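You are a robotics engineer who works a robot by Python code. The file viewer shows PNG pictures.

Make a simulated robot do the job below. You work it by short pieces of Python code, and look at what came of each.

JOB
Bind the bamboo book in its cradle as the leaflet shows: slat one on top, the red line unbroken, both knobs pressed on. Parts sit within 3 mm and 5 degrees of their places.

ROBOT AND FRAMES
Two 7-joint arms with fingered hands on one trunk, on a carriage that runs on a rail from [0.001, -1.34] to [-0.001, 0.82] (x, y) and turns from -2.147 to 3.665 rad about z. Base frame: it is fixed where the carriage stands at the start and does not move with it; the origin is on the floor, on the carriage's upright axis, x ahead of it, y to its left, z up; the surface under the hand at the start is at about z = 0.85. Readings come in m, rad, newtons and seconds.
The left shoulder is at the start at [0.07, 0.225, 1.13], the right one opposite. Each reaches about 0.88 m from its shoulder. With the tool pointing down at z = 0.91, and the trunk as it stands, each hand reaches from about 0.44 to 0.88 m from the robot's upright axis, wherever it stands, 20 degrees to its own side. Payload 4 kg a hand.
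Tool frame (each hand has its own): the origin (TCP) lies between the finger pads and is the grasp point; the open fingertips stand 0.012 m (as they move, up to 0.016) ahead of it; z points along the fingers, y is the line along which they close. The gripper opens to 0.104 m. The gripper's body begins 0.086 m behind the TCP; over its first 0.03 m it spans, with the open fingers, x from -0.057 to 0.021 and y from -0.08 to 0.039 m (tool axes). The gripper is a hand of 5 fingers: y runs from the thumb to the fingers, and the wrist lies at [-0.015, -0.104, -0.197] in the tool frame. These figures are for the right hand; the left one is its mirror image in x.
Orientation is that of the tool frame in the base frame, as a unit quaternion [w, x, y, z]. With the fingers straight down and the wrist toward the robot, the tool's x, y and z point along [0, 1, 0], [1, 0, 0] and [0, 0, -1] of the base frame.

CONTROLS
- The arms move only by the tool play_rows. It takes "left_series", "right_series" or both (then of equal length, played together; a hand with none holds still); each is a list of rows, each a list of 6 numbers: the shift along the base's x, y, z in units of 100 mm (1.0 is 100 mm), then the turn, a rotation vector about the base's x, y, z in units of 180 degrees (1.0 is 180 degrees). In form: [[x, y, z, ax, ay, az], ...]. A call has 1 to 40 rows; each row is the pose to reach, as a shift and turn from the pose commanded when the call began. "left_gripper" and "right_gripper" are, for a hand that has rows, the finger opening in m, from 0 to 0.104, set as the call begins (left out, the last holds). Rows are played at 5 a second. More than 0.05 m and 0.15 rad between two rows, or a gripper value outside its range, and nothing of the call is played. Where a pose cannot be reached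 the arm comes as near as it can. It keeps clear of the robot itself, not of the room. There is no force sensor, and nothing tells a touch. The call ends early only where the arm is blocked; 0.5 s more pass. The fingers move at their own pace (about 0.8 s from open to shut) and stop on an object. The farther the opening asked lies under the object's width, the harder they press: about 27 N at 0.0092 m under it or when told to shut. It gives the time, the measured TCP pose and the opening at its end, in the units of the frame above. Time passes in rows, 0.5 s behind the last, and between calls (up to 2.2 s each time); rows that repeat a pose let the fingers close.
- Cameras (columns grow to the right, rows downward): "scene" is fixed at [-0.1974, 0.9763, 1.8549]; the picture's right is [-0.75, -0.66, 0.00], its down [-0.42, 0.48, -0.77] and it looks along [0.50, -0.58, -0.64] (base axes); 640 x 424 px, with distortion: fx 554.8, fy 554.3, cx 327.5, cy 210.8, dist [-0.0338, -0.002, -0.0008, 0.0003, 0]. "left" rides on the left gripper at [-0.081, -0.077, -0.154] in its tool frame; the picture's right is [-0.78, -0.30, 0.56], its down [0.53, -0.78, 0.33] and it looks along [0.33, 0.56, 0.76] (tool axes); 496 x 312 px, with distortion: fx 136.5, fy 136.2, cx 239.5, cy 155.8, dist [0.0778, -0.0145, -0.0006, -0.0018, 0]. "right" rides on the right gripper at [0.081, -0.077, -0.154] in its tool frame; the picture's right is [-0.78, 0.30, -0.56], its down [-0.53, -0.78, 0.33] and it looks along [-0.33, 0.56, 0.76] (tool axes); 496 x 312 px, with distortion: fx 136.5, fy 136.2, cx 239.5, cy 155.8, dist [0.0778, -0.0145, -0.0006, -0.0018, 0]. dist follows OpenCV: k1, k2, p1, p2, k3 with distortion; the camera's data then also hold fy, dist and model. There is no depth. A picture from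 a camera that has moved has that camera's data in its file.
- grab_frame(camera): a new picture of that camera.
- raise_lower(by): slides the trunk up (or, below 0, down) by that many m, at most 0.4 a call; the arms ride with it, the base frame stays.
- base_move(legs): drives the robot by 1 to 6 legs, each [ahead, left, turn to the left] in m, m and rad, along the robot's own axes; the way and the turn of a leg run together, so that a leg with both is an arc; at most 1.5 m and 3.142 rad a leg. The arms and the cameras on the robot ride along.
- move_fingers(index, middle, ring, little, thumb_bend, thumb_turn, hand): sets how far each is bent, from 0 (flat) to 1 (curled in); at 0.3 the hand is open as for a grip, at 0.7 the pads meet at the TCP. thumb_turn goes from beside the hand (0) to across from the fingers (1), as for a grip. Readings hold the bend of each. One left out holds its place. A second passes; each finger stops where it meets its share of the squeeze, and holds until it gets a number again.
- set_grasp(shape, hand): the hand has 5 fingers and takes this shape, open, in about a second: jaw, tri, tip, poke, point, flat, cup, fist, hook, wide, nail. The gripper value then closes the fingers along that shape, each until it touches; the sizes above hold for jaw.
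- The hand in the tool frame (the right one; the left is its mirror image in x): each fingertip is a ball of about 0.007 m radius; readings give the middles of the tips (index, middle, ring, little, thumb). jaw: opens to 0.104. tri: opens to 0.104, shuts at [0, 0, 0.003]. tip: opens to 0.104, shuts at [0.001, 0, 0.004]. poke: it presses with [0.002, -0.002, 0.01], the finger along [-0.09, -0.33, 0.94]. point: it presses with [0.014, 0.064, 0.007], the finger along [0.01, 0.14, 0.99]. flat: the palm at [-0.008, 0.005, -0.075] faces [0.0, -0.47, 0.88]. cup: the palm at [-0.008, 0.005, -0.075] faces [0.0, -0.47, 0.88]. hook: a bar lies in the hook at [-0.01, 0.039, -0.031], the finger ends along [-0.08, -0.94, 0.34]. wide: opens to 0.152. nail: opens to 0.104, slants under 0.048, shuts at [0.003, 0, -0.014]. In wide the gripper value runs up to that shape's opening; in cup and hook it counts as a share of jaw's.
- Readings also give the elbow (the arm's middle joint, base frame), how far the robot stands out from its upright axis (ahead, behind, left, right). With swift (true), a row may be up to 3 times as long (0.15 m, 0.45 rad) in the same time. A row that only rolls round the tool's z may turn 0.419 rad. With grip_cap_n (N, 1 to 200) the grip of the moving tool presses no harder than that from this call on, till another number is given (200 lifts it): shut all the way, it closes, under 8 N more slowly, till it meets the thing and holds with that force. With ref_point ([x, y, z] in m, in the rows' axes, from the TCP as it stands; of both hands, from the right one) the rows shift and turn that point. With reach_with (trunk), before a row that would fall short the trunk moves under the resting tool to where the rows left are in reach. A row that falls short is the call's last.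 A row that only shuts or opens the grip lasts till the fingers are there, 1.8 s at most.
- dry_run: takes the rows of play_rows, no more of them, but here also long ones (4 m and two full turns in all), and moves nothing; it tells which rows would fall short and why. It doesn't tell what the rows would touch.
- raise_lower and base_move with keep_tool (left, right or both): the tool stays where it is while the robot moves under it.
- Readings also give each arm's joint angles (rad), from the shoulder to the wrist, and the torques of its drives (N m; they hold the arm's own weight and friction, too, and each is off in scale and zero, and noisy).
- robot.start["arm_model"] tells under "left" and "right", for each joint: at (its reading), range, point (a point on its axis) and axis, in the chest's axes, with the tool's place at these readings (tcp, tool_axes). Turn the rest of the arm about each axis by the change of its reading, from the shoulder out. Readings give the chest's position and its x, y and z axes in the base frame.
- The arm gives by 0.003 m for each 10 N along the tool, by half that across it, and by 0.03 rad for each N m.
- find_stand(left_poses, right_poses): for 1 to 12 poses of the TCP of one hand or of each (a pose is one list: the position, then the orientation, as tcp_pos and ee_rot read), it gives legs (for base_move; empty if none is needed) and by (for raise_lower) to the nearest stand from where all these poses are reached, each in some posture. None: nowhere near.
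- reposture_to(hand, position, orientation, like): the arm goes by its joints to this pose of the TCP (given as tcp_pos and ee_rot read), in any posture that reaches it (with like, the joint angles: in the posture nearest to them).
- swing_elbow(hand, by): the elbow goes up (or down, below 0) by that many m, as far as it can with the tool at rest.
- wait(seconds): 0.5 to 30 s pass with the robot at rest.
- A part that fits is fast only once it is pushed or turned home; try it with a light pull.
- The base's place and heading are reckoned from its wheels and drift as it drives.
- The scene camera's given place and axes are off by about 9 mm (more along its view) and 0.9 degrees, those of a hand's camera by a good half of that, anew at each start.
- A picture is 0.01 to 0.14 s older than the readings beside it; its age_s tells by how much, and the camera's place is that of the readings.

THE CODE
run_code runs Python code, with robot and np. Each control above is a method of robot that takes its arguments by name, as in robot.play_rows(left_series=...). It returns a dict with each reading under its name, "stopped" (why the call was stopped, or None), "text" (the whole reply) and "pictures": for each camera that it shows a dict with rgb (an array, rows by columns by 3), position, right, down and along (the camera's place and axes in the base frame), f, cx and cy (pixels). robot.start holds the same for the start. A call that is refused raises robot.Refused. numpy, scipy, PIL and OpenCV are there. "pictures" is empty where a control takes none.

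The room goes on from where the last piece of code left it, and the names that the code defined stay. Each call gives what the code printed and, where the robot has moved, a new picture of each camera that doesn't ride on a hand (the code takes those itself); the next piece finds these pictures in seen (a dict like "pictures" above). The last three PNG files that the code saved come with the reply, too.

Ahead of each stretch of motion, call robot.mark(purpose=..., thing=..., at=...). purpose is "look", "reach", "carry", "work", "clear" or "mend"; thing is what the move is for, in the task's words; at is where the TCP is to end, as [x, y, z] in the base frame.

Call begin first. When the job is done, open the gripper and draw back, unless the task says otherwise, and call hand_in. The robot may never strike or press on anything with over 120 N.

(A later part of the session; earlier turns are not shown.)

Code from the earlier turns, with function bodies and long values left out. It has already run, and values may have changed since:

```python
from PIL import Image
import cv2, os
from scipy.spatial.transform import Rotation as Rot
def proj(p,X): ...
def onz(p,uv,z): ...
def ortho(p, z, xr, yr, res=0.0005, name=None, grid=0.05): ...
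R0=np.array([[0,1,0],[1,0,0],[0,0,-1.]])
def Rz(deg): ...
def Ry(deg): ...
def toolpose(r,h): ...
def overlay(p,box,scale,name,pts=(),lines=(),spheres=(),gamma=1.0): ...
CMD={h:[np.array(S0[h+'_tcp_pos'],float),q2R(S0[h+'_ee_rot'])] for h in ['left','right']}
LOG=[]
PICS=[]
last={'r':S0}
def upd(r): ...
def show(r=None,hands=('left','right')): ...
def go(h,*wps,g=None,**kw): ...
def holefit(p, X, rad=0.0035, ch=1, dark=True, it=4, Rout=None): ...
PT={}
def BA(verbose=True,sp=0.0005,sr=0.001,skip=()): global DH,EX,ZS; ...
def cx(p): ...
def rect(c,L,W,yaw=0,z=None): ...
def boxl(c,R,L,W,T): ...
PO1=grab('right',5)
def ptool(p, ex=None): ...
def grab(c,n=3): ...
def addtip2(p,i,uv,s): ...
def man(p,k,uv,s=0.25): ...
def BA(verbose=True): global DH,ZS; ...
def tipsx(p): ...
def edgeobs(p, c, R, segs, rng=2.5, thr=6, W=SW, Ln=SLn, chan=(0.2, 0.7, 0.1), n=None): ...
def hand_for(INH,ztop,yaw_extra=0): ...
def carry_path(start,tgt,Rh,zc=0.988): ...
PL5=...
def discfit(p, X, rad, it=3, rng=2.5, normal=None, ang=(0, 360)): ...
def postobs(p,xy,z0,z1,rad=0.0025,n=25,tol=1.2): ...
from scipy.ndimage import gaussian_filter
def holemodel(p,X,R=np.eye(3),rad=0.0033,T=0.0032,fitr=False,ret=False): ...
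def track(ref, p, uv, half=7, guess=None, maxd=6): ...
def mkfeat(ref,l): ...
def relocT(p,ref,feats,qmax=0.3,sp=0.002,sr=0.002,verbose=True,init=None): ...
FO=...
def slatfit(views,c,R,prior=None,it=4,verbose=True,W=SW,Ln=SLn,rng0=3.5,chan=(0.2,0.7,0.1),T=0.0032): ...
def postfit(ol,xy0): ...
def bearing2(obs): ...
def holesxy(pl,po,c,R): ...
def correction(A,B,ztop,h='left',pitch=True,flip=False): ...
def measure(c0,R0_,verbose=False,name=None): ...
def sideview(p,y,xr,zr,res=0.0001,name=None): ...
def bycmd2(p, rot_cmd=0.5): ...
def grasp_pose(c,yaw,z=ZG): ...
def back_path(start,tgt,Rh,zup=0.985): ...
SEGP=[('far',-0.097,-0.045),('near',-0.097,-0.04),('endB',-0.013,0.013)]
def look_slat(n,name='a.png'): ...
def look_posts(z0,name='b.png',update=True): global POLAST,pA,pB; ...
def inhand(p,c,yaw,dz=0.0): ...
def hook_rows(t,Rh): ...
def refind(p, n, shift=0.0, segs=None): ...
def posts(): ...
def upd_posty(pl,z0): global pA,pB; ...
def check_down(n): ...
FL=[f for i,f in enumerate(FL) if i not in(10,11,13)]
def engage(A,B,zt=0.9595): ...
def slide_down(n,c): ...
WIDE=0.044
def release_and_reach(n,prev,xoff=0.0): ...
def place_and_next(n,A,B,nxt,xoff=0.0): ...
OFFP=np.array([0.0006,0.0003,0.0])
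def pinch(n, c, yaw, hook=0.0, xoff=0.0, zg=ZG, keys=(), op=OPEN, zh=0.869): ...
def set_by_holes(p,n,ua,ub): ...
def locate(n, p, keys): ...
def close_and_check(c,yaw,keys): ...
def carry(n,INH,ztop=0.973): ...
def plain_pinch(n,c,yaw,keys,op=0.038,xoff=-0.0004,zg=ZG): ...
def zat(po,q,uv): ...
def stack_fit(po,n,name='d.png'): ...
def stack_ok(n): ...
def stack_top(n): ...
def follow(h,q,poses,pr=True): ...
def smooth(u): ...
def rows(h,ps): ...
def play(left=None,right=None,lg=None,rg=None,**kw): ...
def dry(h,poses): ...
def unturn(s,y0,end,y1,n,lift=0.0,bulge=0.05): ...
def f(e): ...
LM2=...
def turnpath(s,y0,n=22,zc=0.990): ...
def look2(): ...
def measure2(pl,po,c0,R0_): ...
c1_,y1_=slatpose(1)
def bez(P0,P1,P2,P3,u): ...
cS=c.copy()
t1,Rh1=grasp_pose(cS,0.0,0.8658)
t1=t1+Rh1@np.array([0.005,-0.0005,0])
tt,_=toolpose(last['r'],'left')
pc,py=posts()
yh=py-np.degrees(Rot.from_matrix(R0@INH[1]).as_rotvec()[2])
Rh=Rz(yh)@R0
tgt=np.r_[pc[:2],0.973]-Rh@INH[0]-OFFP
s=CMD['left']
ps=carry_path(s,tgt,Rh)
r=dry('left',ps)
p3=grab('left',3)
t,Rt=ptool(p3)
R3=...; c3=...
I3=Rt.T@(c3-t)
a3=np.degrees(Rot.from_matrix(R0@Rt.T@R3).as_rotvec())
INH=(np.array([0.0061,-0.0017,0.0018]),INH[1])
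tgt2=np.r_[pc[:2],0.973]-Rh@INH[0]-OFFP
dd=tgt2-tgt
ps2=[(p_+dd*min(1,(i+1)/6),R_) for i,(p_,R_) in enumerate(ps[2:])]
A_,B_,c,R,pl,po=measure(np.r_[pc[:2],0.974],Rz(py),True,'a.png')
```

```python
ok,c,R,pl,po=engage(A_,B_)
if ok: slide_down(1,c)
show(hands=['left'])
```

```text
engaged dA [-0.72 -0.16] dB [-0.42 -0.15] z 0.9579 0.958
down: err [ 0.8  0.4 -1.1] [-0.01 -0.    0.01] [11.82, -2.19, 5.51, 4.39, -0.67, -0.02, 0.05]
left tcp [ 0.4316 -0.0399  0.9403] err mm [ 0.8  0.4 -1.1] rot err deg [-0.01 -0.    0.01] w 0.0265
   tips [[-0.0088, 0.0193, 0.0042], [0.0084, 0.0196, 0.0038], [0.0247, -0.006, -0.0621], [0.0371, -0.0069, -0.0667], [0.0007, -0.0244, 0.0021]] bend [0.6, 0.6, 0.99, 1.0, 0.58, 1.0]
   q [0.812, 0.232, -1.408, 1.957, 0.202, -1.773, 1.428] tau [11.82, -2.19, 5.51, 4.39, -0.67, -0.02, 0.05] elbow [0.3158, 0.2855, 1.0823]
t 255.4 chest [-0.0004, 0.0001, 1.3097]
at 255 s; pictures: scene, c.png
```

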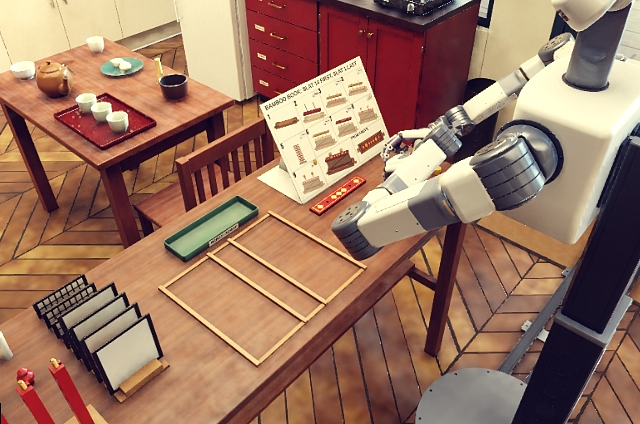

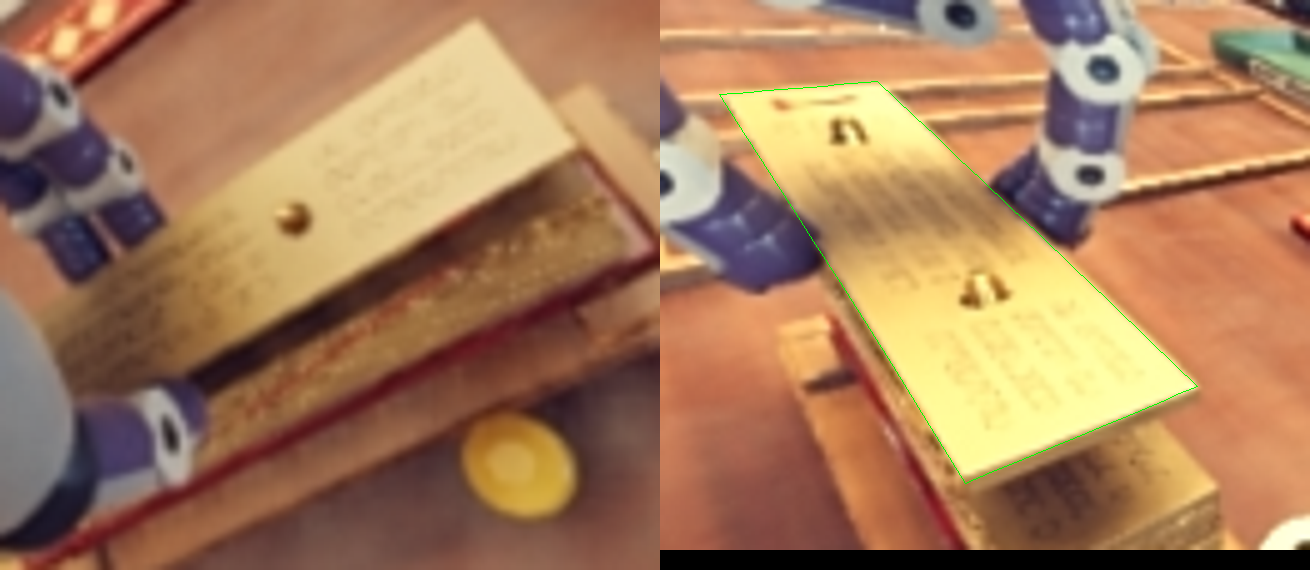

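```python
for r_ in LOG[:40]:
    if 'left_gripper_width' in r_ or 'right_gripper_width' in r_:
        print(r_['t'],'L',r_.get('left_gripper_width'),r_.get('left_tcp_pos'),(r_.get('left_fingertips') or [[],[],[],[],[]])[0],(r_.get('left_fingertips') or [[],[],[],[],[]])[4],'R',r_.get('right_gripper_width'),r_.get('right_tcp_pos'))
print([(q_['id'],q_['cam'],q_['r'].get('t'),np.round(q_['position'],2).tolist()) for q_ in PICS[:30]])
```

```text
6.3 L 0.1037 [0.456, 0.4262, 1.1366] [-0.0058, 0.058, 0.0033] [0.0, -0.0587, 0.0011] R 0.1037 [0.6289, -0.0434, 1.2135]
7.2 L 0.1037 [0.456, 0.4262, 1.1368] [-0.0058, 0.058, 0.0033] [0.0, -0.0587, 0.0011] R 0.1019 [0.6288, -0.0435, 1.2138]
9.0 L 0.1037 [0.456, 0.4261, 1.1369] [-0.0058, 0.058, 0.0033] [0.0, -0.0587, 0.0011] R 0.0467 [0.5462, -0.0012, 1.0382]
10.7 L 0.1037 [0.4559, 0.4261, 1.1369] [-0.0058, 0.058, 0.0033] [0.0, -0.0587, 0.0011] R 0.0443 [0.5584, 0.0008, 0.8878]
12.0 L 0.1037 [0.4576, 0.428, 1.1373] [-0.0058, 0.058, 0.0033] [0.0, -0.0587, 0.0011] R 0.0438 [0.5575, -0.0011, 0.8651]
13.3 L 0.1037 [0.4568, 0.4269, 1.1364] [-0.0058, 0.058, 0.0033] [0.0, -0.0587, 0.0011] R 0.0316 [0.557, -0.0026, 0.8628]
15.8 L 0.1037 [0.4569, 0.427, 1.1363] [-0.0058, 0.058, 0.0033] [0.0, -0.0587, 0.0011] R 0.0321 [0.4301, -0.0176, 0.8884]
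16.9 L 0.1037 [0.4565, 0.4269, 1.1365] [-0.0058, 0.058, 0.0033] [0.0, -0.0587, 0.0011] R 0.0321 [0.4313, -0.0189, 0.8822]
18.2 L 0.1037 [0.4566, 0.427, 1.1364] [-0.0058, 0.058, 0.0033] [0.0, -0.0587, 0.0011] R 0.0508 [0.4324, -0.0188, 0.8803]
21.5 L 0.1037 [0.4565, 0.4267, 1.1364] [-0.0058, 0.058, 0.0033] [0.0, -0.0587, 0.0011] R 0.051 [0.5281, -0.1578, 0.9163]
22.4 L 0.102 [0.4568, 0.427, 1.1364] [-0.0086, 0.0587, 0.0023] [0.0, -0.0587, 0.0011] R 0.051 [0.5283, -0.1579, 0.9166]
24.4 L 0.0376 [0.3924, 0.4664, 0.9005] [-0.0093, 0.0256, 0.0035] [0.0002, -0.0273, 0.0027] R 0.051 [0.5282, -0.1579, 0.9166]
25.6 L 0.0379 [0.3952, 0.4678, 0.8645] [-0.0093, 0.0256, 0.0035] [0.0002, -0.0273, 0.0027] R 0.051 [0.5282, -0.158, 0.9167]
26.7 L 0.027 [0.3948, 0.4677, 0.8644] [-0.0088, 0.0168, 0.0039] [0.0002, -0.0273, 0.0027] R 0.051 [0.5281, -0.1579, 0.9167]
31.3 L 0.025 [0.4377, -0.0445, 0.9745] [-0.0081, 0.0172, 0.004] [-0.0013, -0.0249, 0.0031] R 0.051 [0.5283, -0.158, 0.9166]
32.3 L 0.0241 [0.4337, -0.0431, 0.9698] [-0.0087, 0.0163, 0.0042] [0.0004, -0.0244, 0.0039] R 0.051 [0.5282, -0.1579, 0.9166]
33.1 L 0.024 [0.4335, -0.0436, 0.9695] [-0.0087, 0.0163, 0.0042] [-0.0004, -0.0255, 0.0029] R 0.051 [0.5283, -0.1579, 0.9166]
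33.9 L 0.024 [0.4347, -0.0443, 0.9642] [-0.0087, 0.0163, 0.0042] [0.0, -0.0255, 0.003] R 0.051 [0.5283, -0.1579, 0.9166]
35.6 L 0.0243 [0.435, -0.0462, 0.8925] [-0.0087, 0.0163, 0.0042] [0.0008, -0.0258, 0.0026] R 0.051 [0.5274, -0.1577, 0.9172]
36.6 L 0.0314 [0.4349, -0.0454, 0.8915] [-0.0081, 0.0203, 0.0037] [-0.0005, -0.0286, 0.0033] R 0.051 [0.5278, -0.1577, 0.9168]
40.9 L 0.0316 [0.6286, 0.4728, 0.8879] [-0.0087, 0.0234, 0.0044] [0.0001, -0.0235, 0.0032] R 0.051 [0.5278, -0.1579, 0.9167]
42.2 L 0.0315 [0.6298, 0.4718, 0.8682] [-0.009, 0.0216, 0.0038] [0.0001, -0.0235, 0.0032] R 0.051 [0.5274, -0.1581, 0.9169]
43.1 L 0.0276 [0.6296, 0.472, 0.8683] [-0.0087, 0.0212, 0.0037] [-0.0005, -0.0216, 0.0029] R 0.051 [0.5273, -0.158, 0.917]
44.2 L 0.0319 [0.6253, 0.4719, 0.8661] [-0.0087, 0.023, 0.0041] [-0.0004, -0.0235, 0.0027] R 0.051 [0.5278, -0.158, 0.9169]
45.1 L 0.0302 [0.6244, 0.4712, 0.8667] [-0.0082, 0.0208, 0.0035] [0.0001, -0.0219, 0.0014] R 0.051 [0.5277, -0.1579, 0.9168]
49.9 L 0.0301 [0.429, -0.047, 0.9733] [-0.0082, 0.0208, 0.0035] [0.0003, -0.0209, 0.0021] R 0.051 [0.5279, -0.1578, 0.9167]
51.2 L 0.0301 [0.4293, -0.0455, 0.9641] [-0.0082, 0.0208, 0.0035] [0.0003, -0.0209, 0.0021] R 0.051 [0.5286, -0.1591, 0.9164]
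52.7 L 0.0302 [0.4308, -0.045, 0.8928] [-0.008, 0.0211, 0.003] [0.0003, -0.0209, 0.0021] R 0.051 [0.5283, -0.1591, 0.9166]
53.4 L 0.0323 [0.4305, -0.045, 0.8925] [-0.0084, 0.0217, 0.0031] [0.0009, -0.0241, 0.0026] R 0.051 [0.5283, -0.159, 0.9164]
56.3 L 0.0332 [0.4439, 0.2481, 0.8879] [-0.0083, 0.0228, 0.0036] [0.0009, -0.0241, 0.0026] R 0.051 [0.5285, -0.1591, 0.9164]
60.4 L 0.0087 [0.43, -0.0519, 0.9019] [-0.0079, 0.0106, 0.0034] [0.0002, -0.0116, 0.0035] R 0.051 [0.5282, -0.159, 0.9167]
61.5 L 0.0085 [0.4299, -0.0519, 0.9287] [-0.009, 0.0104, 0.0045] [0.0002, -0.0116, 0.0035] R 0.051 [0.5286, -0.159, 0.9164]
64.4 L 0.0328 [0.4467, 0.2467, 0.8881] [-0.0092, 0.0236, 0.0041] [-0.0002, -0.0247, 0.0026] R 0.051 [0.5284, -0.1591, 0.9164]
66.0 L 0.0328 [0.4405, 0.2491, 0.8676] [-0.0092, 0.0236, 0.0041] [-0.0002, -0.0247, 0.0026] R 0.051 [0.5281, -0.1593, 0.9167]
66.9 L 0.0284 [0.4406, 0.249, 0.8671] [-0.0085, 0.0203, 0.0041] [-0.0005, -0.0209, 0.0026] R 0.051 [0.5282, -0.1592, 0.9165]
70.3 L 0.0298 [0.4285, -0.0451, 0.9766] [-0.0085, 0.0203, 0.0041] [0.0, -0.0202, 0.0019] R 0.051 [0.5285, -0.159, 0.9164]
71.5 L 0.0298 [0.4303, -0.0435, 0.961] [-0.0085, 0.0203, 0.0041] [0.0, -0.0202, 0.0019] R 0.051 [0.5285, -0.1591, 0.9164]
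73.0 L 0.0297 [0.4299, -0.0444, 0.8975] [-0.0085, 0.0203, 0.0041] [0.0, -0.0202, 0.0019] R 0.051 [0.5284, -0.159, 0.9164]
74.3 L 0.0442 [0.4299, -0.0443, 0.8977] [-0.0091, 0.0292, 0.0042] [0.0, -0.0303, 0.003] R 0.051 [0.5285, -0.159, 0.9164]
77.6 L 0.0443 [0.5855, 0.2522, 0.8945] [-0.0091, 0.0292, 0.0042] [0.0, -0.0303, 0.003] R 0.051 [0.5285, -0.1591, 0.9164]
[(0, 'scene', 0.0, [-0.2, 0.98, 1.85]), (1, 'left', 0.0, [0.38, 0.35, 1.29]), (2, 'right', 0.0, [0.55, 0.04, 1.37]), (3, 'scene', 7.2, [-0.2, 0.98, 1.85]), (4, 'right', 9.0, [0.47, 0.08, 1.19]), (5, 'scene', 9.0, [-0.2, 0.98, 1.85]), (6, 'left', 9.0, [0.38, 0.35, 1.29]), (7, 'right', 10.7, [0.48, 0.08, 1.04]), (8, 'scene', 10.7, [-0.2, 0.98, 1.85]), (9, 'right', 13.3, [0.48, 0.08, 1.02]), (10, 'scene', 13.3, [-0.2, 0.98, 1.85]), (11, 'right', 15.8, [0.35, 0.06, 1.04]), (12, 'scene', 15.8, [-0.2, 0.98, 1.85]), (13, 'right', 16.9, [0.36, 0.07, 1.03]), (14, 'scene', 16.9, [-0.2, 0.98, 1.85]), (15, 'right', 24.4, [0.41, -0.24, 1.04]), (16, 'left', 24.4, [0.32, 0.38, 1.05]), (17, 'scene', 24.4, [-0.2, 0.98, 1.85]), (18, 'left', 25.6, [0.32, 0.38, 1.02]), (19, 'left', 26.7, [0.32, 0.38, 1.02]), (20, 'right', 26.7, [0.41, -0.24, 1.04]), (21, 'left', 31.3, [0.36, -0.13, 1.13]), (22, 'right', 31.3, [0.41, -0.24, 1.04]), (23, 'scene', 31.3, [-0.2, 0.98, 1.85]), (24, 'left', 32.3, [0.35, -0.12, 1.13]), (25, 'right', 32.3, [0.41, -0.24, 1.04]), (26, 'left', 33.1, [0.35, -0.12, 1.13]), (27, 'right', 33.1, [0.41, -0.24, 1.04]), (28, 'left', 33.9, [0.36, -0.12, 1.12]), (29, 'right', 33.9, [0.41, -0.24, 1.04])]
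at 255 s; pictures: none, as the robot has not moved
```

```python
pl=grab('left',8); relocT(pl,PL5,FL); ps_=grab('scene',8)
def side(p,x=0.4135,yr=(-0.145,0.08),zr=(0.868,0.95),res=0.0002):
    ys=np.arange(yr[1],yr[0],-res); zs=np.arange(zr[1],zr[0],-res); Z,Y=np.meshgrid(zs,ys,indexing='ij')
    uv=proj(cx(p),np.stack([np.full_like(Y,x),Y,Z],-1)).astype(np.float32); return cv2.remap(p['rgb'],uv[...,0],uv[...,1],cv2.INTER_CUBIC)
Image.fromarray(np.vstack([side(pl),side(ps_)])).save('a.png')
overlay(cx(pl),(190,130,360,260),6,'b.png')
```

```text
reloc left 144 [ 1.4  1.  -2.8  1.1  0.3  2.5] n 7 / 11 med err 0.12 max 0.72
at 255 s; pictures: a.png, b.png
```

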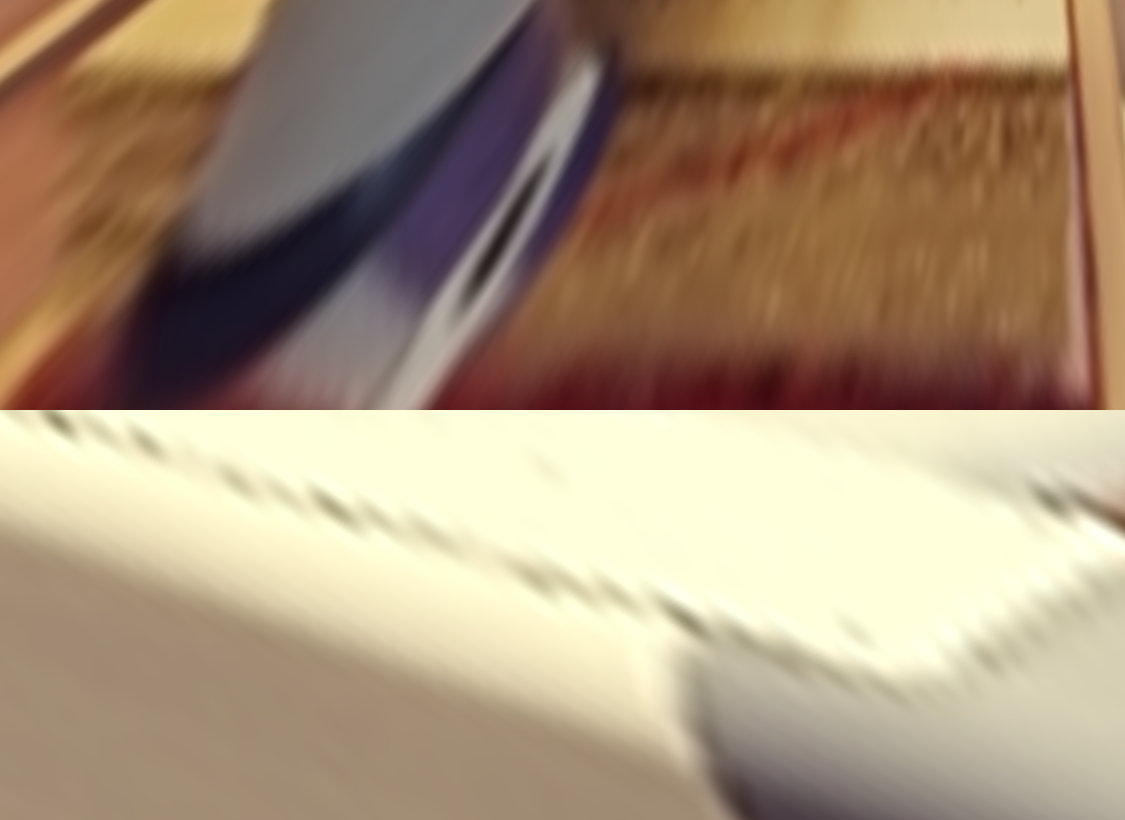

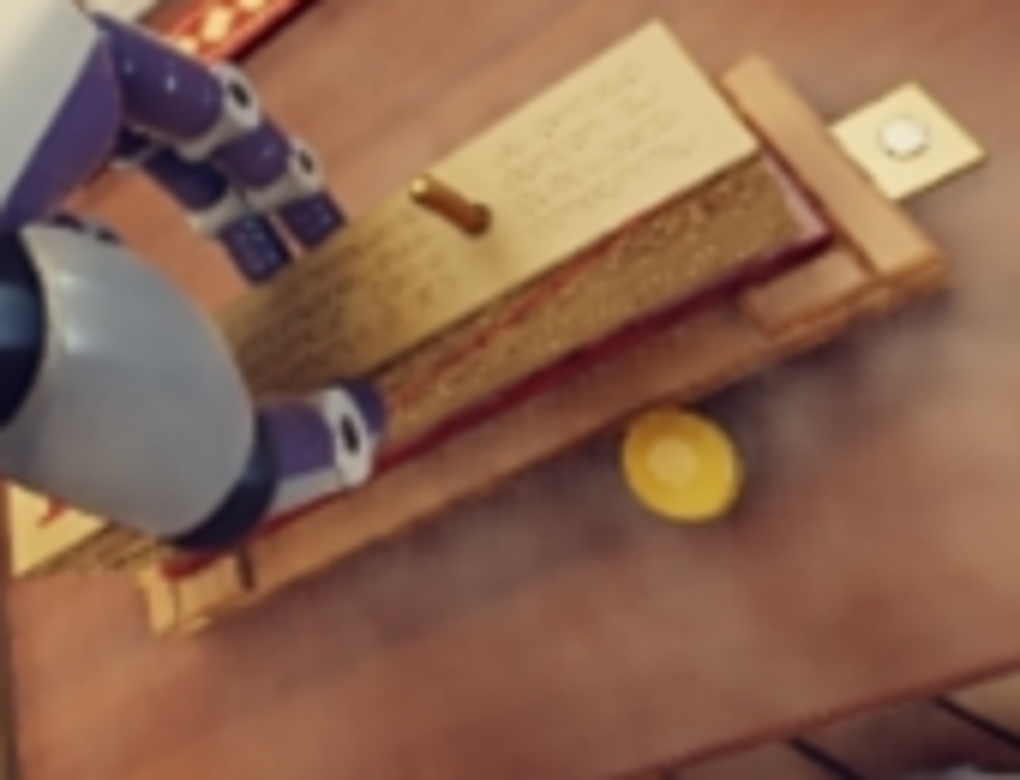

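```python
s=CMD['left']; cF=(PT['Fa']+PT['Fb'])/2; d=PT['Fa']-PT['Fb']; yF=np.degrees(np.arctan2(-d[0],d[1])); print(cF,yF)
up=[(s[0]+[0,0,0.010],s[1]),(s[0]+[0,0,0.028],R0),(np.r_[s[0][:2],0.985],R0)]
P0=up[-1][0]; P3=np.r_[cF[0]-0.0005,cF[1]+0.001,0.882]; RF=Rz(yF)@R0
n=9; v=np.ones(n); v[0]=0.6; v[-1]=0.4; v[-2]=0.8; us=np.cumsum(v)/v.sum()
ps=[(bez(P0,P0+[0.10,0.02,0.012],P3+[0,0,0.07],P3,u),RF) for u in us]
r=dry('left',up+ps+[(P3-[0,0,0.037],RF)])
if 'every row' in r['text']:
    robot.mark(purpose='clear',thing='slat 1',at=P0.round(3).tolist())
    play(lg=WIDE); play(left=up)
    robot.mark(purpose='reach',thing='front cover',at=[round(cF[0],3),round(cF[1],3),0.848])
    upd(robot.set_grasp(shape='nail',hand='left')); show(hands=['left'])
    play(left=ps,lg=0.047); show(hands=['left'])
    p=grab('left',4); bycmd2(p); po=grab('right',4); relocT(po,PO1,FO,init=EX[PO1['id']],sr=0.004)
    overlay(cx(p),(130,60,400,270),4,'a.png',lines=[rect(cF,0.21,0.0374,yF)],spheres=[(x,0.007) for x in tipsx(p)[[0,4]]])
    overlay(cx(po),(50,40,300,270),4,'b.png',lines=[rect(np.r_[pc[:2],stack_top(1)],0.2,0.032,py)],spheres=[(x,0.007) for x in tipsx(p)[[0,4]]])
```

```text
[ 0.61260337 -0.00054242  0.85925332] -0.21712665980371457
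every row is in reach
left fingertips at the last pose, as now bent (base frame): [[0.632, -0.008, 0.84], [0.632, 0.009, 0.84], [0.607, 0.026, 0.906], [0.606, 0.038, 0.911], [0.589, 0.001, 0.841]]
left tcp [ 0.4319 -0.0404  0.9849] err mm [ 1.1 -0.1 -0.1] rot err deg [-0.08  0.24  0.  ] w 0.0975
   tips [[-0.0011, 0.0576, 0.0015], [0.0096, -0.0044, -0.0454], [0.0248, -0.0068, -0.0562], [0.0355, -0.0077, -0.0621], [0.0, -0.0595, 0.002]] bend [0.3, 0.92, 0.95, 0.96, 0.35, 0.98]
   q [0.845, 0.225, -1.332, 2.033, 0.258, -1.85, 1.405] tau [12.26, -2.55, 5.69, 3.75, -0.55, 0.02, 0.0] elbow [0.3248, 0.2846, 1.0921]
t 258.6 chest [-0.0004, 0.0001, 1.3097]
left tcp [0.6125 0.0015 0.8818] err mm [ 0.4  1.  -0.2] rot err deg [-0.08  0.24  0.22] w 0.0473
   tips [[-0.0014, 0.0309, -0.0135], [0.0097, -0.0043, -0.0471], [0.0244, -0.0064, -0.0544], [0.0372, -0.0078, -0.0608], [-0.0012, -0.0308, -0.014]] bend [0.6, 0.93, 0.95, 0.96, 0.39, 1.0]
   q [0.89, 0.232, -1.274, 1.365, 0.323, -1.23, 1.157] tau [15.66, -1.66, 6.13, 4.39, -0.59, 0.2, 0.04] elbow [0.3322, 0.2858, 1.1024]
t 261.0 chest [-0.0003, -0.0, 1.3097]
reloc right 147 [-0.3 -1.2  1.5  0.3 -0.8 -0.1] n 10 / 14 med err 0.07 max 0.82
at 261 s; pictures: scene, a.png, b.png
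```

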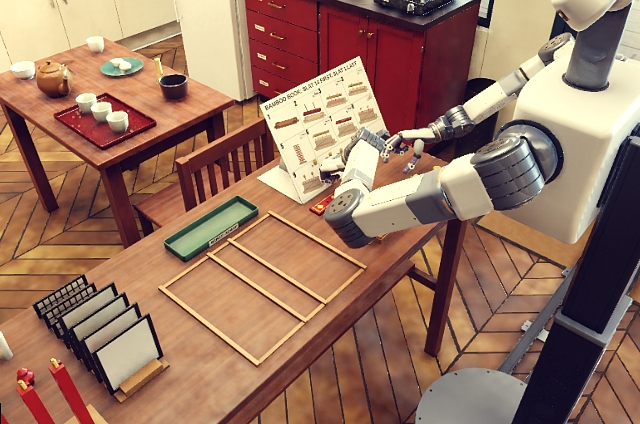

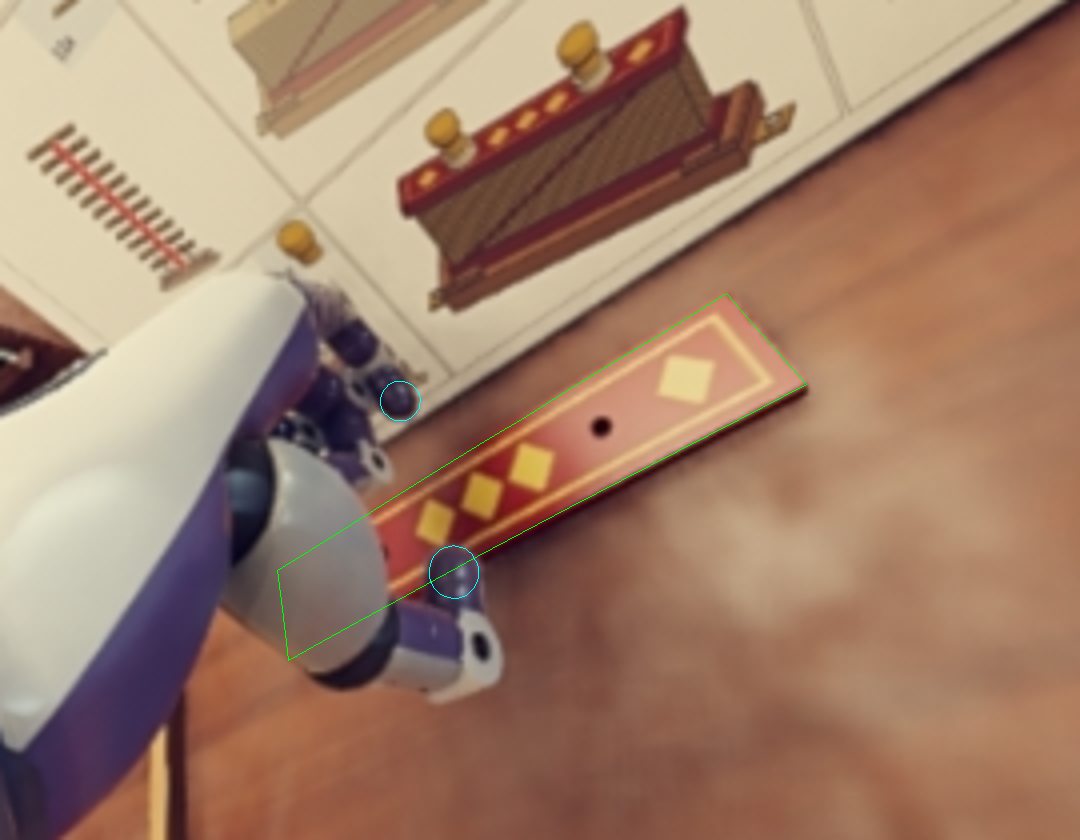

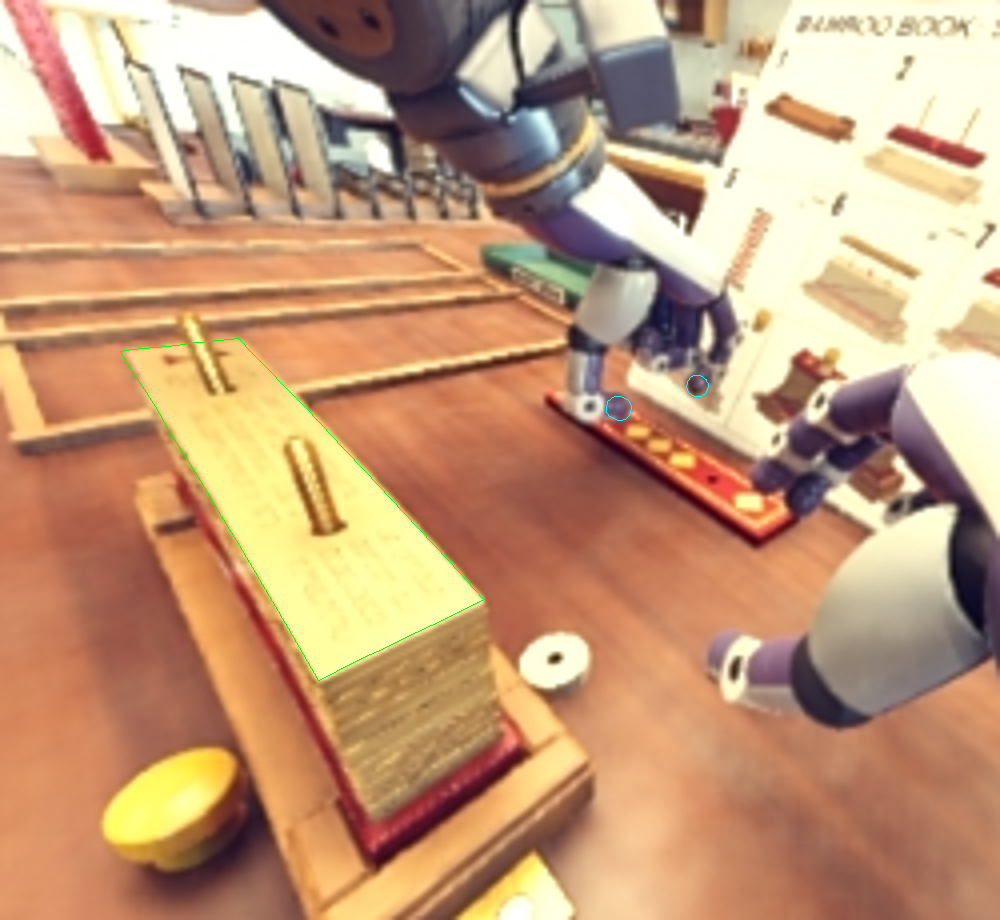

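```python
uF=holefit(p,PT['Fb'],ch=0); XF=onz(cx(p),uF,0.8592)[0]; print('hole b seen-known',((XF-PT['Fb'])*1000).round(1))
def diamond(p,X):
    return holefit(p,X,rad=0.007,ch=1,dark=False)
for dy in(0.022,0,-0.022,-0.078):
    X=cF+[0,dy,0]; u=diamond(p,X); print(dy,None if u is None else ((onz(cx(p),u,0.8592)[0]-cF)*1000).round(1))
ortho(cx(p),0.8592,(0.575,0.66),(-0.115,0.06),0.00015,'a.png',0.01)
tp=tipsx(p); print(tp[[0,4]].round(4),tp[[0,4]].mean(0).round(4))
```

```text
hole b seen-known [ 0.2 -0.5 -0.1]
0.022 [ 0.4 22.5 -0.1]
0 [ 0.3 -0.9 -0.1]
-0.022 [  0.1 -22.9  -0.1]
-0.078 [ -0.1 -80.8  -0.1]
[[ 0.6434 -0.0003  0.8949]
 [ 0.5817 -0.0001  0.8954]] [ 0.6125 -0.0002  0.8952]
at 261 s; pictures: a.png
```

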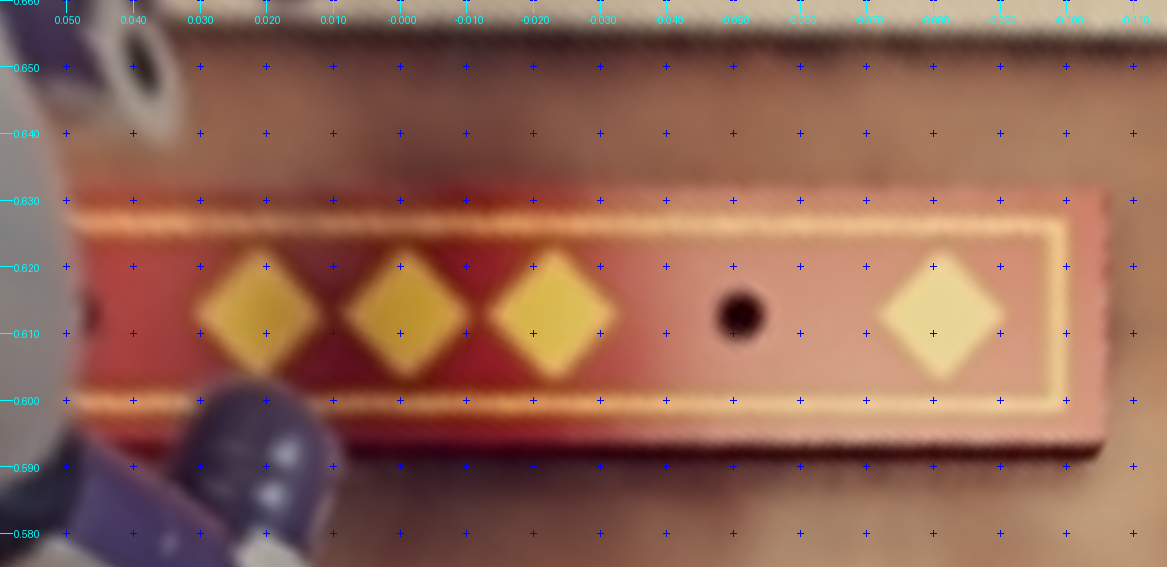

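```python
I=sideview(po,0.0,(0.54,0.70),(0.85,0.97),0.00015,'a.png')
# leaflet plane: match the printed pictures between the two hand cameras
def lf(p,x0,sl,yr=(-0.14,0.06),zr=(0.853,0.93),res=0.0003):
    ys=np.arange(yr[1],yr[0],-res); zs=np.arange(zr[1],zr[0],-res); Z,Y=np.meshgrid(zs,ys,indexing='ij')
    uv=proj(cx(p),np.stack([x0+sl*(Z-0.8525),Y,Z],-1)).astype(np.float32); return cv2.remap(p['rgb'],uv[...,0],uv[...,1],cv2.INTER_CUBIC)
best=[]
for x0 in np.arange(0.650,0.675,0.002):
    for sl in np.arange(0.3,0.8,0.05):
        a=lf(p,x0,sl,(-0.12,-0.03),(0.865,0.93),0.001)[...,2].astype(float); b=lf(PL5,x0,sl,(-0.12,-0.03),(0.865,0.93),0.001)[...,2].astype(float)
        best.append((np.corrcoef(a.ravel(),b.ravel())[0,1].round(3),round(x0,3),round(sl,2)))
print(sorted(best)[-4:])
```

```text
[(np.float64(0.981), np.float64(0.658), np.float64(0.6)), (np.float64(0.981), np.float64(0.66), np.float64(0.5)), (np.float64(0.982), np.float64(0.656), np.float64(0.6)), (np.float64(0.982), np.float64(0.658), np.float64(0.55))]
at 261 s; pictures: a.png
```

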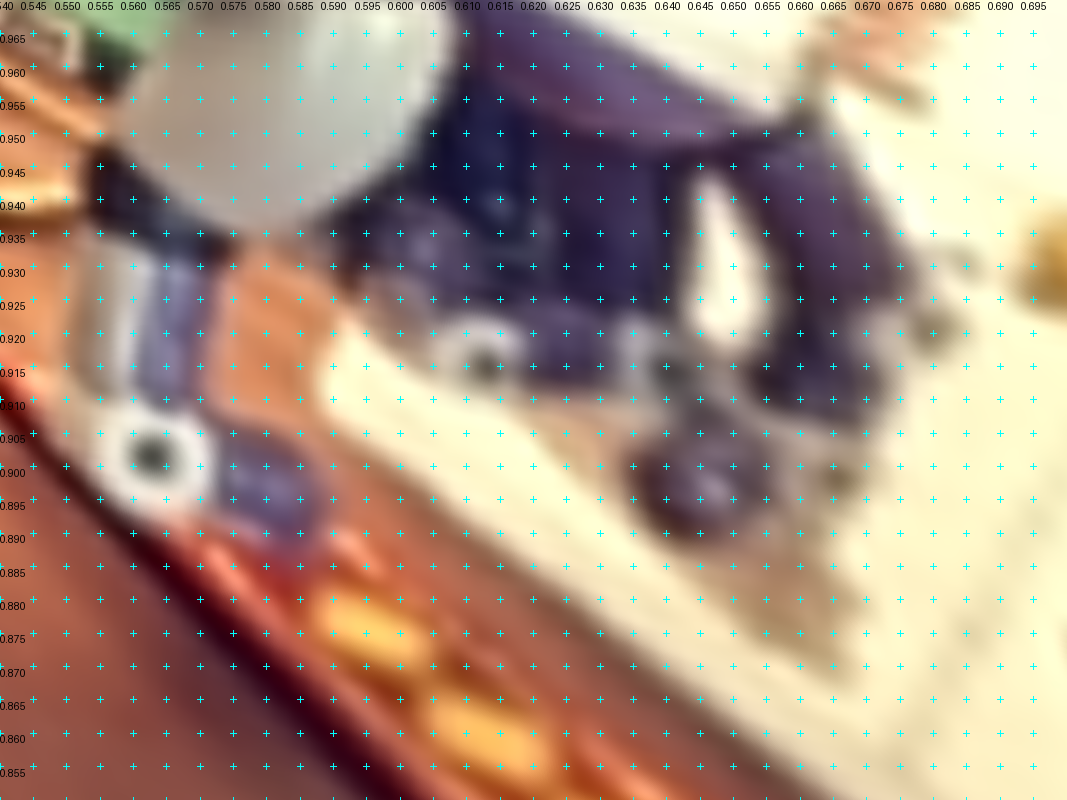

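```python
views=[p,PL5,po,PICS[7],PICS[9],PICS[4]]
def cost(x,a,b,yr,zr):
    A=lf(a,x[0]/1000,x[1]/20,yr,zr,0.0007)[...,2].astype(float); B=lf(b,x[0]/1000,x[1]/20,yr,zr,0.0007)[...,2].astype(float)
    A=gaussian_filter(A,1.5); B=gaussian_filter(B,1.5)
    return -np.corrcoef(A.ravel(),B.ravel())[0,1]
from scipy.optimize import minimize
for b in[PICS[7],PICS[9],PICS[4],PL5]:
    s_=minimize(cost,[658,11.4],args=(p,b,(-0.13,-0.02),(0.865,0.95)),method='Nelder-Mead',options=dict(xatol=0.05,fatol=1e-4,initial_simplex=[[658,11.4],[661,11.4],[658,12.4]]))
    print(b['id'],b['cam'],s_.x/[1000,20],s_.fun, 'x at z=.89',s_.x[0]/1000+s_.x[1]/20*0.0375)
Image.fromarray(np.vstack([lf(q_,0.658,0.57,(-0.14,0.08)) for q_ in(p,PICS[7],PICS[9],PL5)])).save('a.png')
```

```text
7 right [0.68047764 0.29280435] -0.5305241433009434 x at z=.89 0.6914578079227358
9 right [0.67689138 0.3020838 ] -0.3934756540760333 x at z=.89 0.6882195227146148
4 right [0.65447041 0.54947826] -0.6216036725080505 x at z=.89 0.6750758481025696
21 left [0.65914692 0.5123399 ] -0.9939465604482696 x at z=.89 0.6783596615791322
at 261 s; pictures: a.png
```

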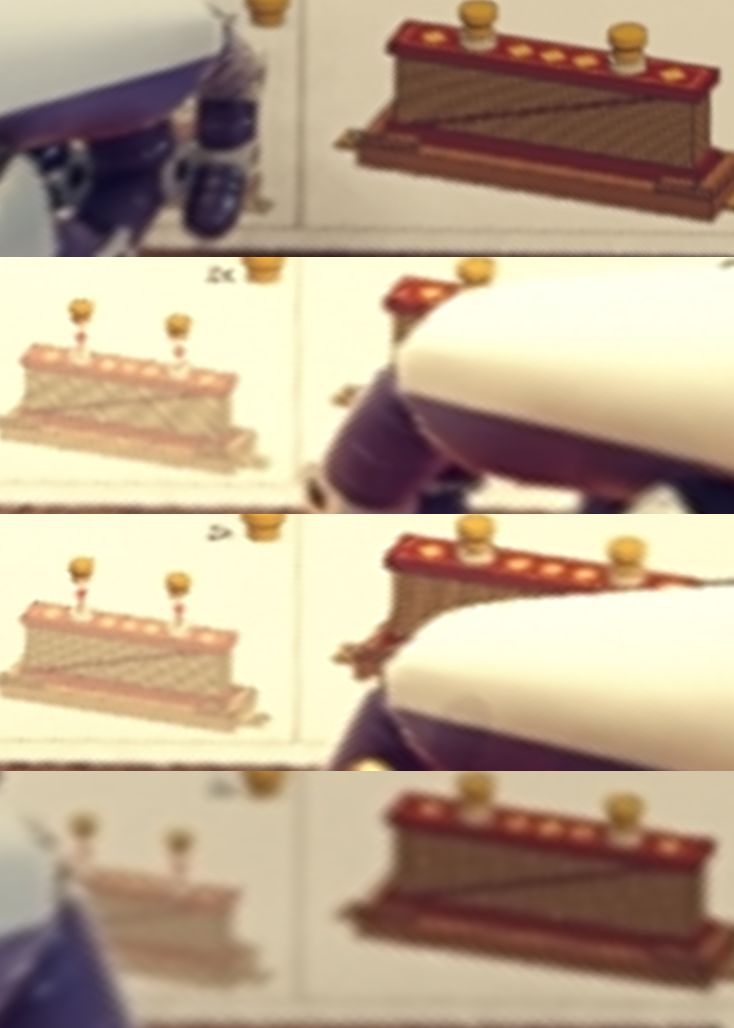

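```python
s=CMD['left']; b=s[0]+[0.0002,-0.0006,0]
def tz(zt): return zt-0.0135+0.0004     # commanded TCP height for a tip-middle height
ps=[(np.r_[b[0]-0.002,b[1],tz(0.884)],RF),(np.r_[b[0]-0.0032,b[1],tz(0.872)],RF),(np.r_[b[0]-0.0035,b[1],tz(0.865)],RF),(np.r_[b[0]-0.0048,b[1],tz(0.861)],RF),(np.r_[b[0]-0.0058,b[1],tz(0.8578)],RF)]
play(left=ps); show(hands=['left'])
p2=grab('left',4); bycmd2(p2); po=grab('right',4); relocT(po,PO1,FO,init=EX[PO1['id']],sr=0.004)
print(tipsx(p2)[[0,4]].round(4))
overlay(cx(p2),(170,90,370,250),5,'a.png',lines=[rect(cF+[0.0003,-0.0004,0],0.21,0.038,yF)],spheres=[(x,0.007) for x in tipsx(p2)[[0,4]]])
sideview(po,0.0,(0.54,0.70),(0.84,0.93),0.00015,'b.png')
```

```text
left tcp [0.6065 0.0003 0.844 ] err mm [-0.   0.4 -0.7] rot err deg [-0.16  0.16  0.22] w 0.0472
   tips [[-0.0014, 0.0309, -0.0135], [0.0097, -0.0043, -0.0471], [0.0244, -0.0064, -0.0544], [0.0372, -0.0078, -0.0608], [-0.0012, -0.0308, -0.014]] bend [0.6, 0.93, 0.95, 0.96, 0.39, 1.0]
   q [0.84, 0.211, -1.29, 1.295, 0.271, -1.157, 1.178] tau [15.4, -1.64, 5.46, 4.52, -0.55, 0.23, 0.04] elbow [0.3219, 0.2795, 1.0891]
t 262.3 chest [-0.0004, 0.0001, 1.3097]
reloc right 149 [-0.8 -0.6  0.8  0.5 -0.4 -0.1] n 10 / 14 med err 0.04 max 0.71
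[[ 0.6379 -0.0011  0.8577]
 [ 0.5762 -0.0008  0.8582]]
at 262 s; pictures: scene, a.png, b.png
```

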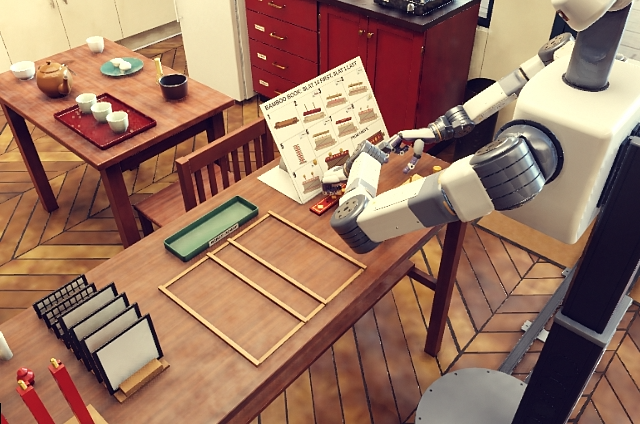

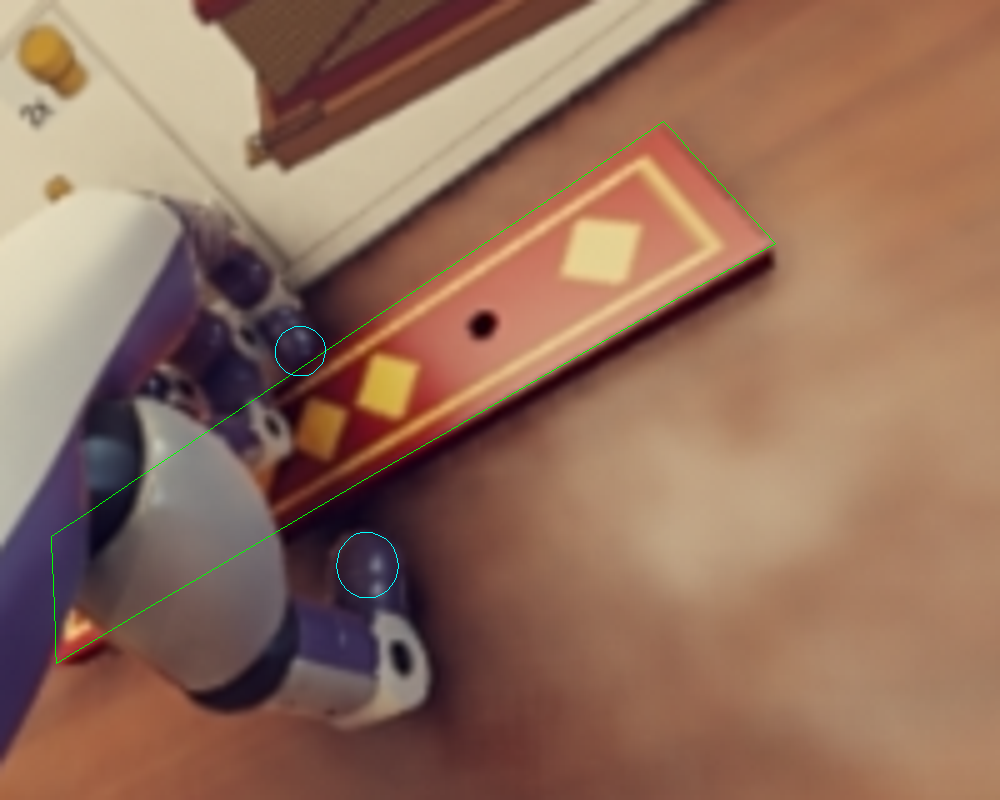

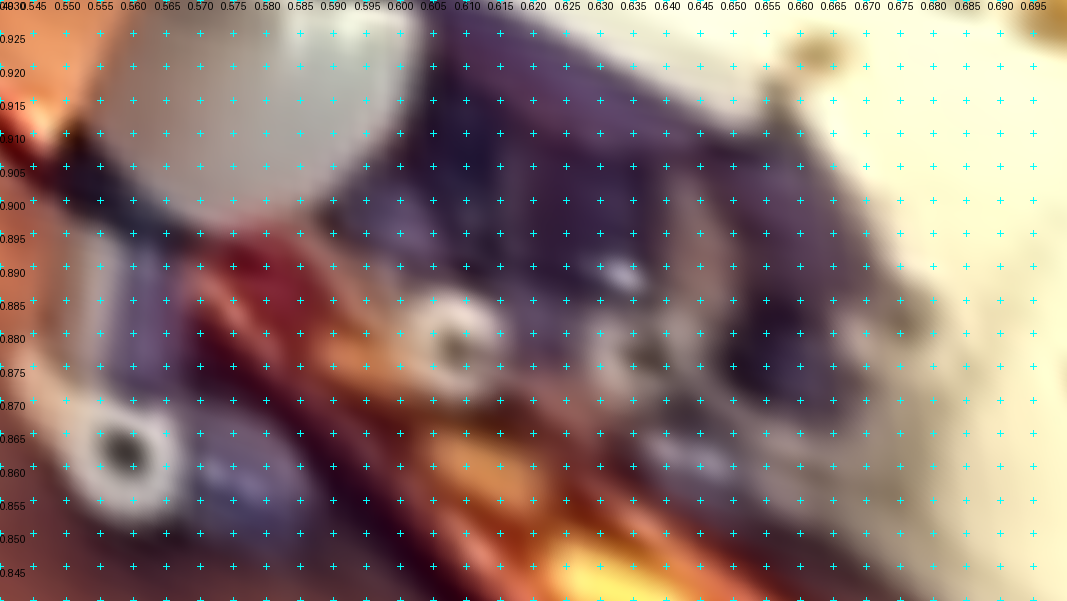

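```python
s=CMD['left']
play(left=[(s[0]+[-0.0006,0,-0.002],RF)]); show(hands=['left'])
play(lg=0.028,grip_cap_n=7.5); show(hands=['left'])
p2=grab('left',4); bycmd2(p2); po=grab('right',4); relocT(po,PO1,FO,init=EX[PO1['id']],sr=0.004)
print(tipsx(p2)[[0,4]].round(4))
t,Rt=ptool(p2); cG=np.r_[tipsx(p2)[[0,4]].mean(0)[0],cF[1]-0.0004,0.8592]
overlay(cx(p2),(170,90,370,250),5,'a.png',lines=[rect(cG,0.21,0.038,yF)],spheres=[(x,0.007) for x in tipsx(p2)[[0,4]]])
sideview(po,0.0,(0.54,0.70),(0.84,0.93),0.00015,'b.png')
```

```text
left tcp [0.6062 0.0006 0.8437] err mm [0.3 0.7 1. ] rot err deg [-0.24  0.08  0.22] w 0.0472
   tips [[-0.0014, 0.0309, -0.0135], [0.0097, -0.0043, -0.0471], [0.0244, -0.0064, -0.0544], [0.0372, -0.0078, -0.0608], [-0.0012, -0.0308, -0.014]] bend [0.6, 0.93, 0.95, 0.96, 0.39, 1.0]
   q [0.838, 0.213, -1.29, 1.297, 0.267, -1.155, 1.18] tau [13.57, -1.57, 4.84, 3.25, -0.33, -0.01, -0.08] elbow [0.3258, 0.278, 1.0898]
t 262.7 chest [-0.0006, -0.0, 1.3098]
left tcp [0.606  0.0007 0.8431] err mm [0.1 0.8 0.4] rot err deg [-0.24  0.08  0.22] w 0.0358
   tips [[-0.0017, 0.024, -0.0161], [0.0089, -0.0036, -0.0493], [0.0258, -0.0079, -0.057], [0.0365, -0.0076, -0.0636], [-0.0012, -0.0269, -0.0147]] bend [0.7, 0.94, 0.96, 0.97, 0.47, 1.0]
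   q [0.836, 0.213, -1.29, 1.295, 0.265, -1.154, 1.18] tau [13.93, -1.94, 4.91, 3.75, -0.16, 0.03, -0.02] elbow [0.3235, 0.2767, 1.0888]
t 263.8 chest [-0.0004, 0.0001, 1.3097]
reloc right 151 [-0.9  0.1  1.   0.6 -0.5 -0.3] n 9 / 14 med err 0.06 max 0.26
[[ 0.6304 -0.0014  0.8584]
 [ 0.5795 -0.0008  0.857 ]]
at 264 s; pictures: scene, a.png, b.png
```

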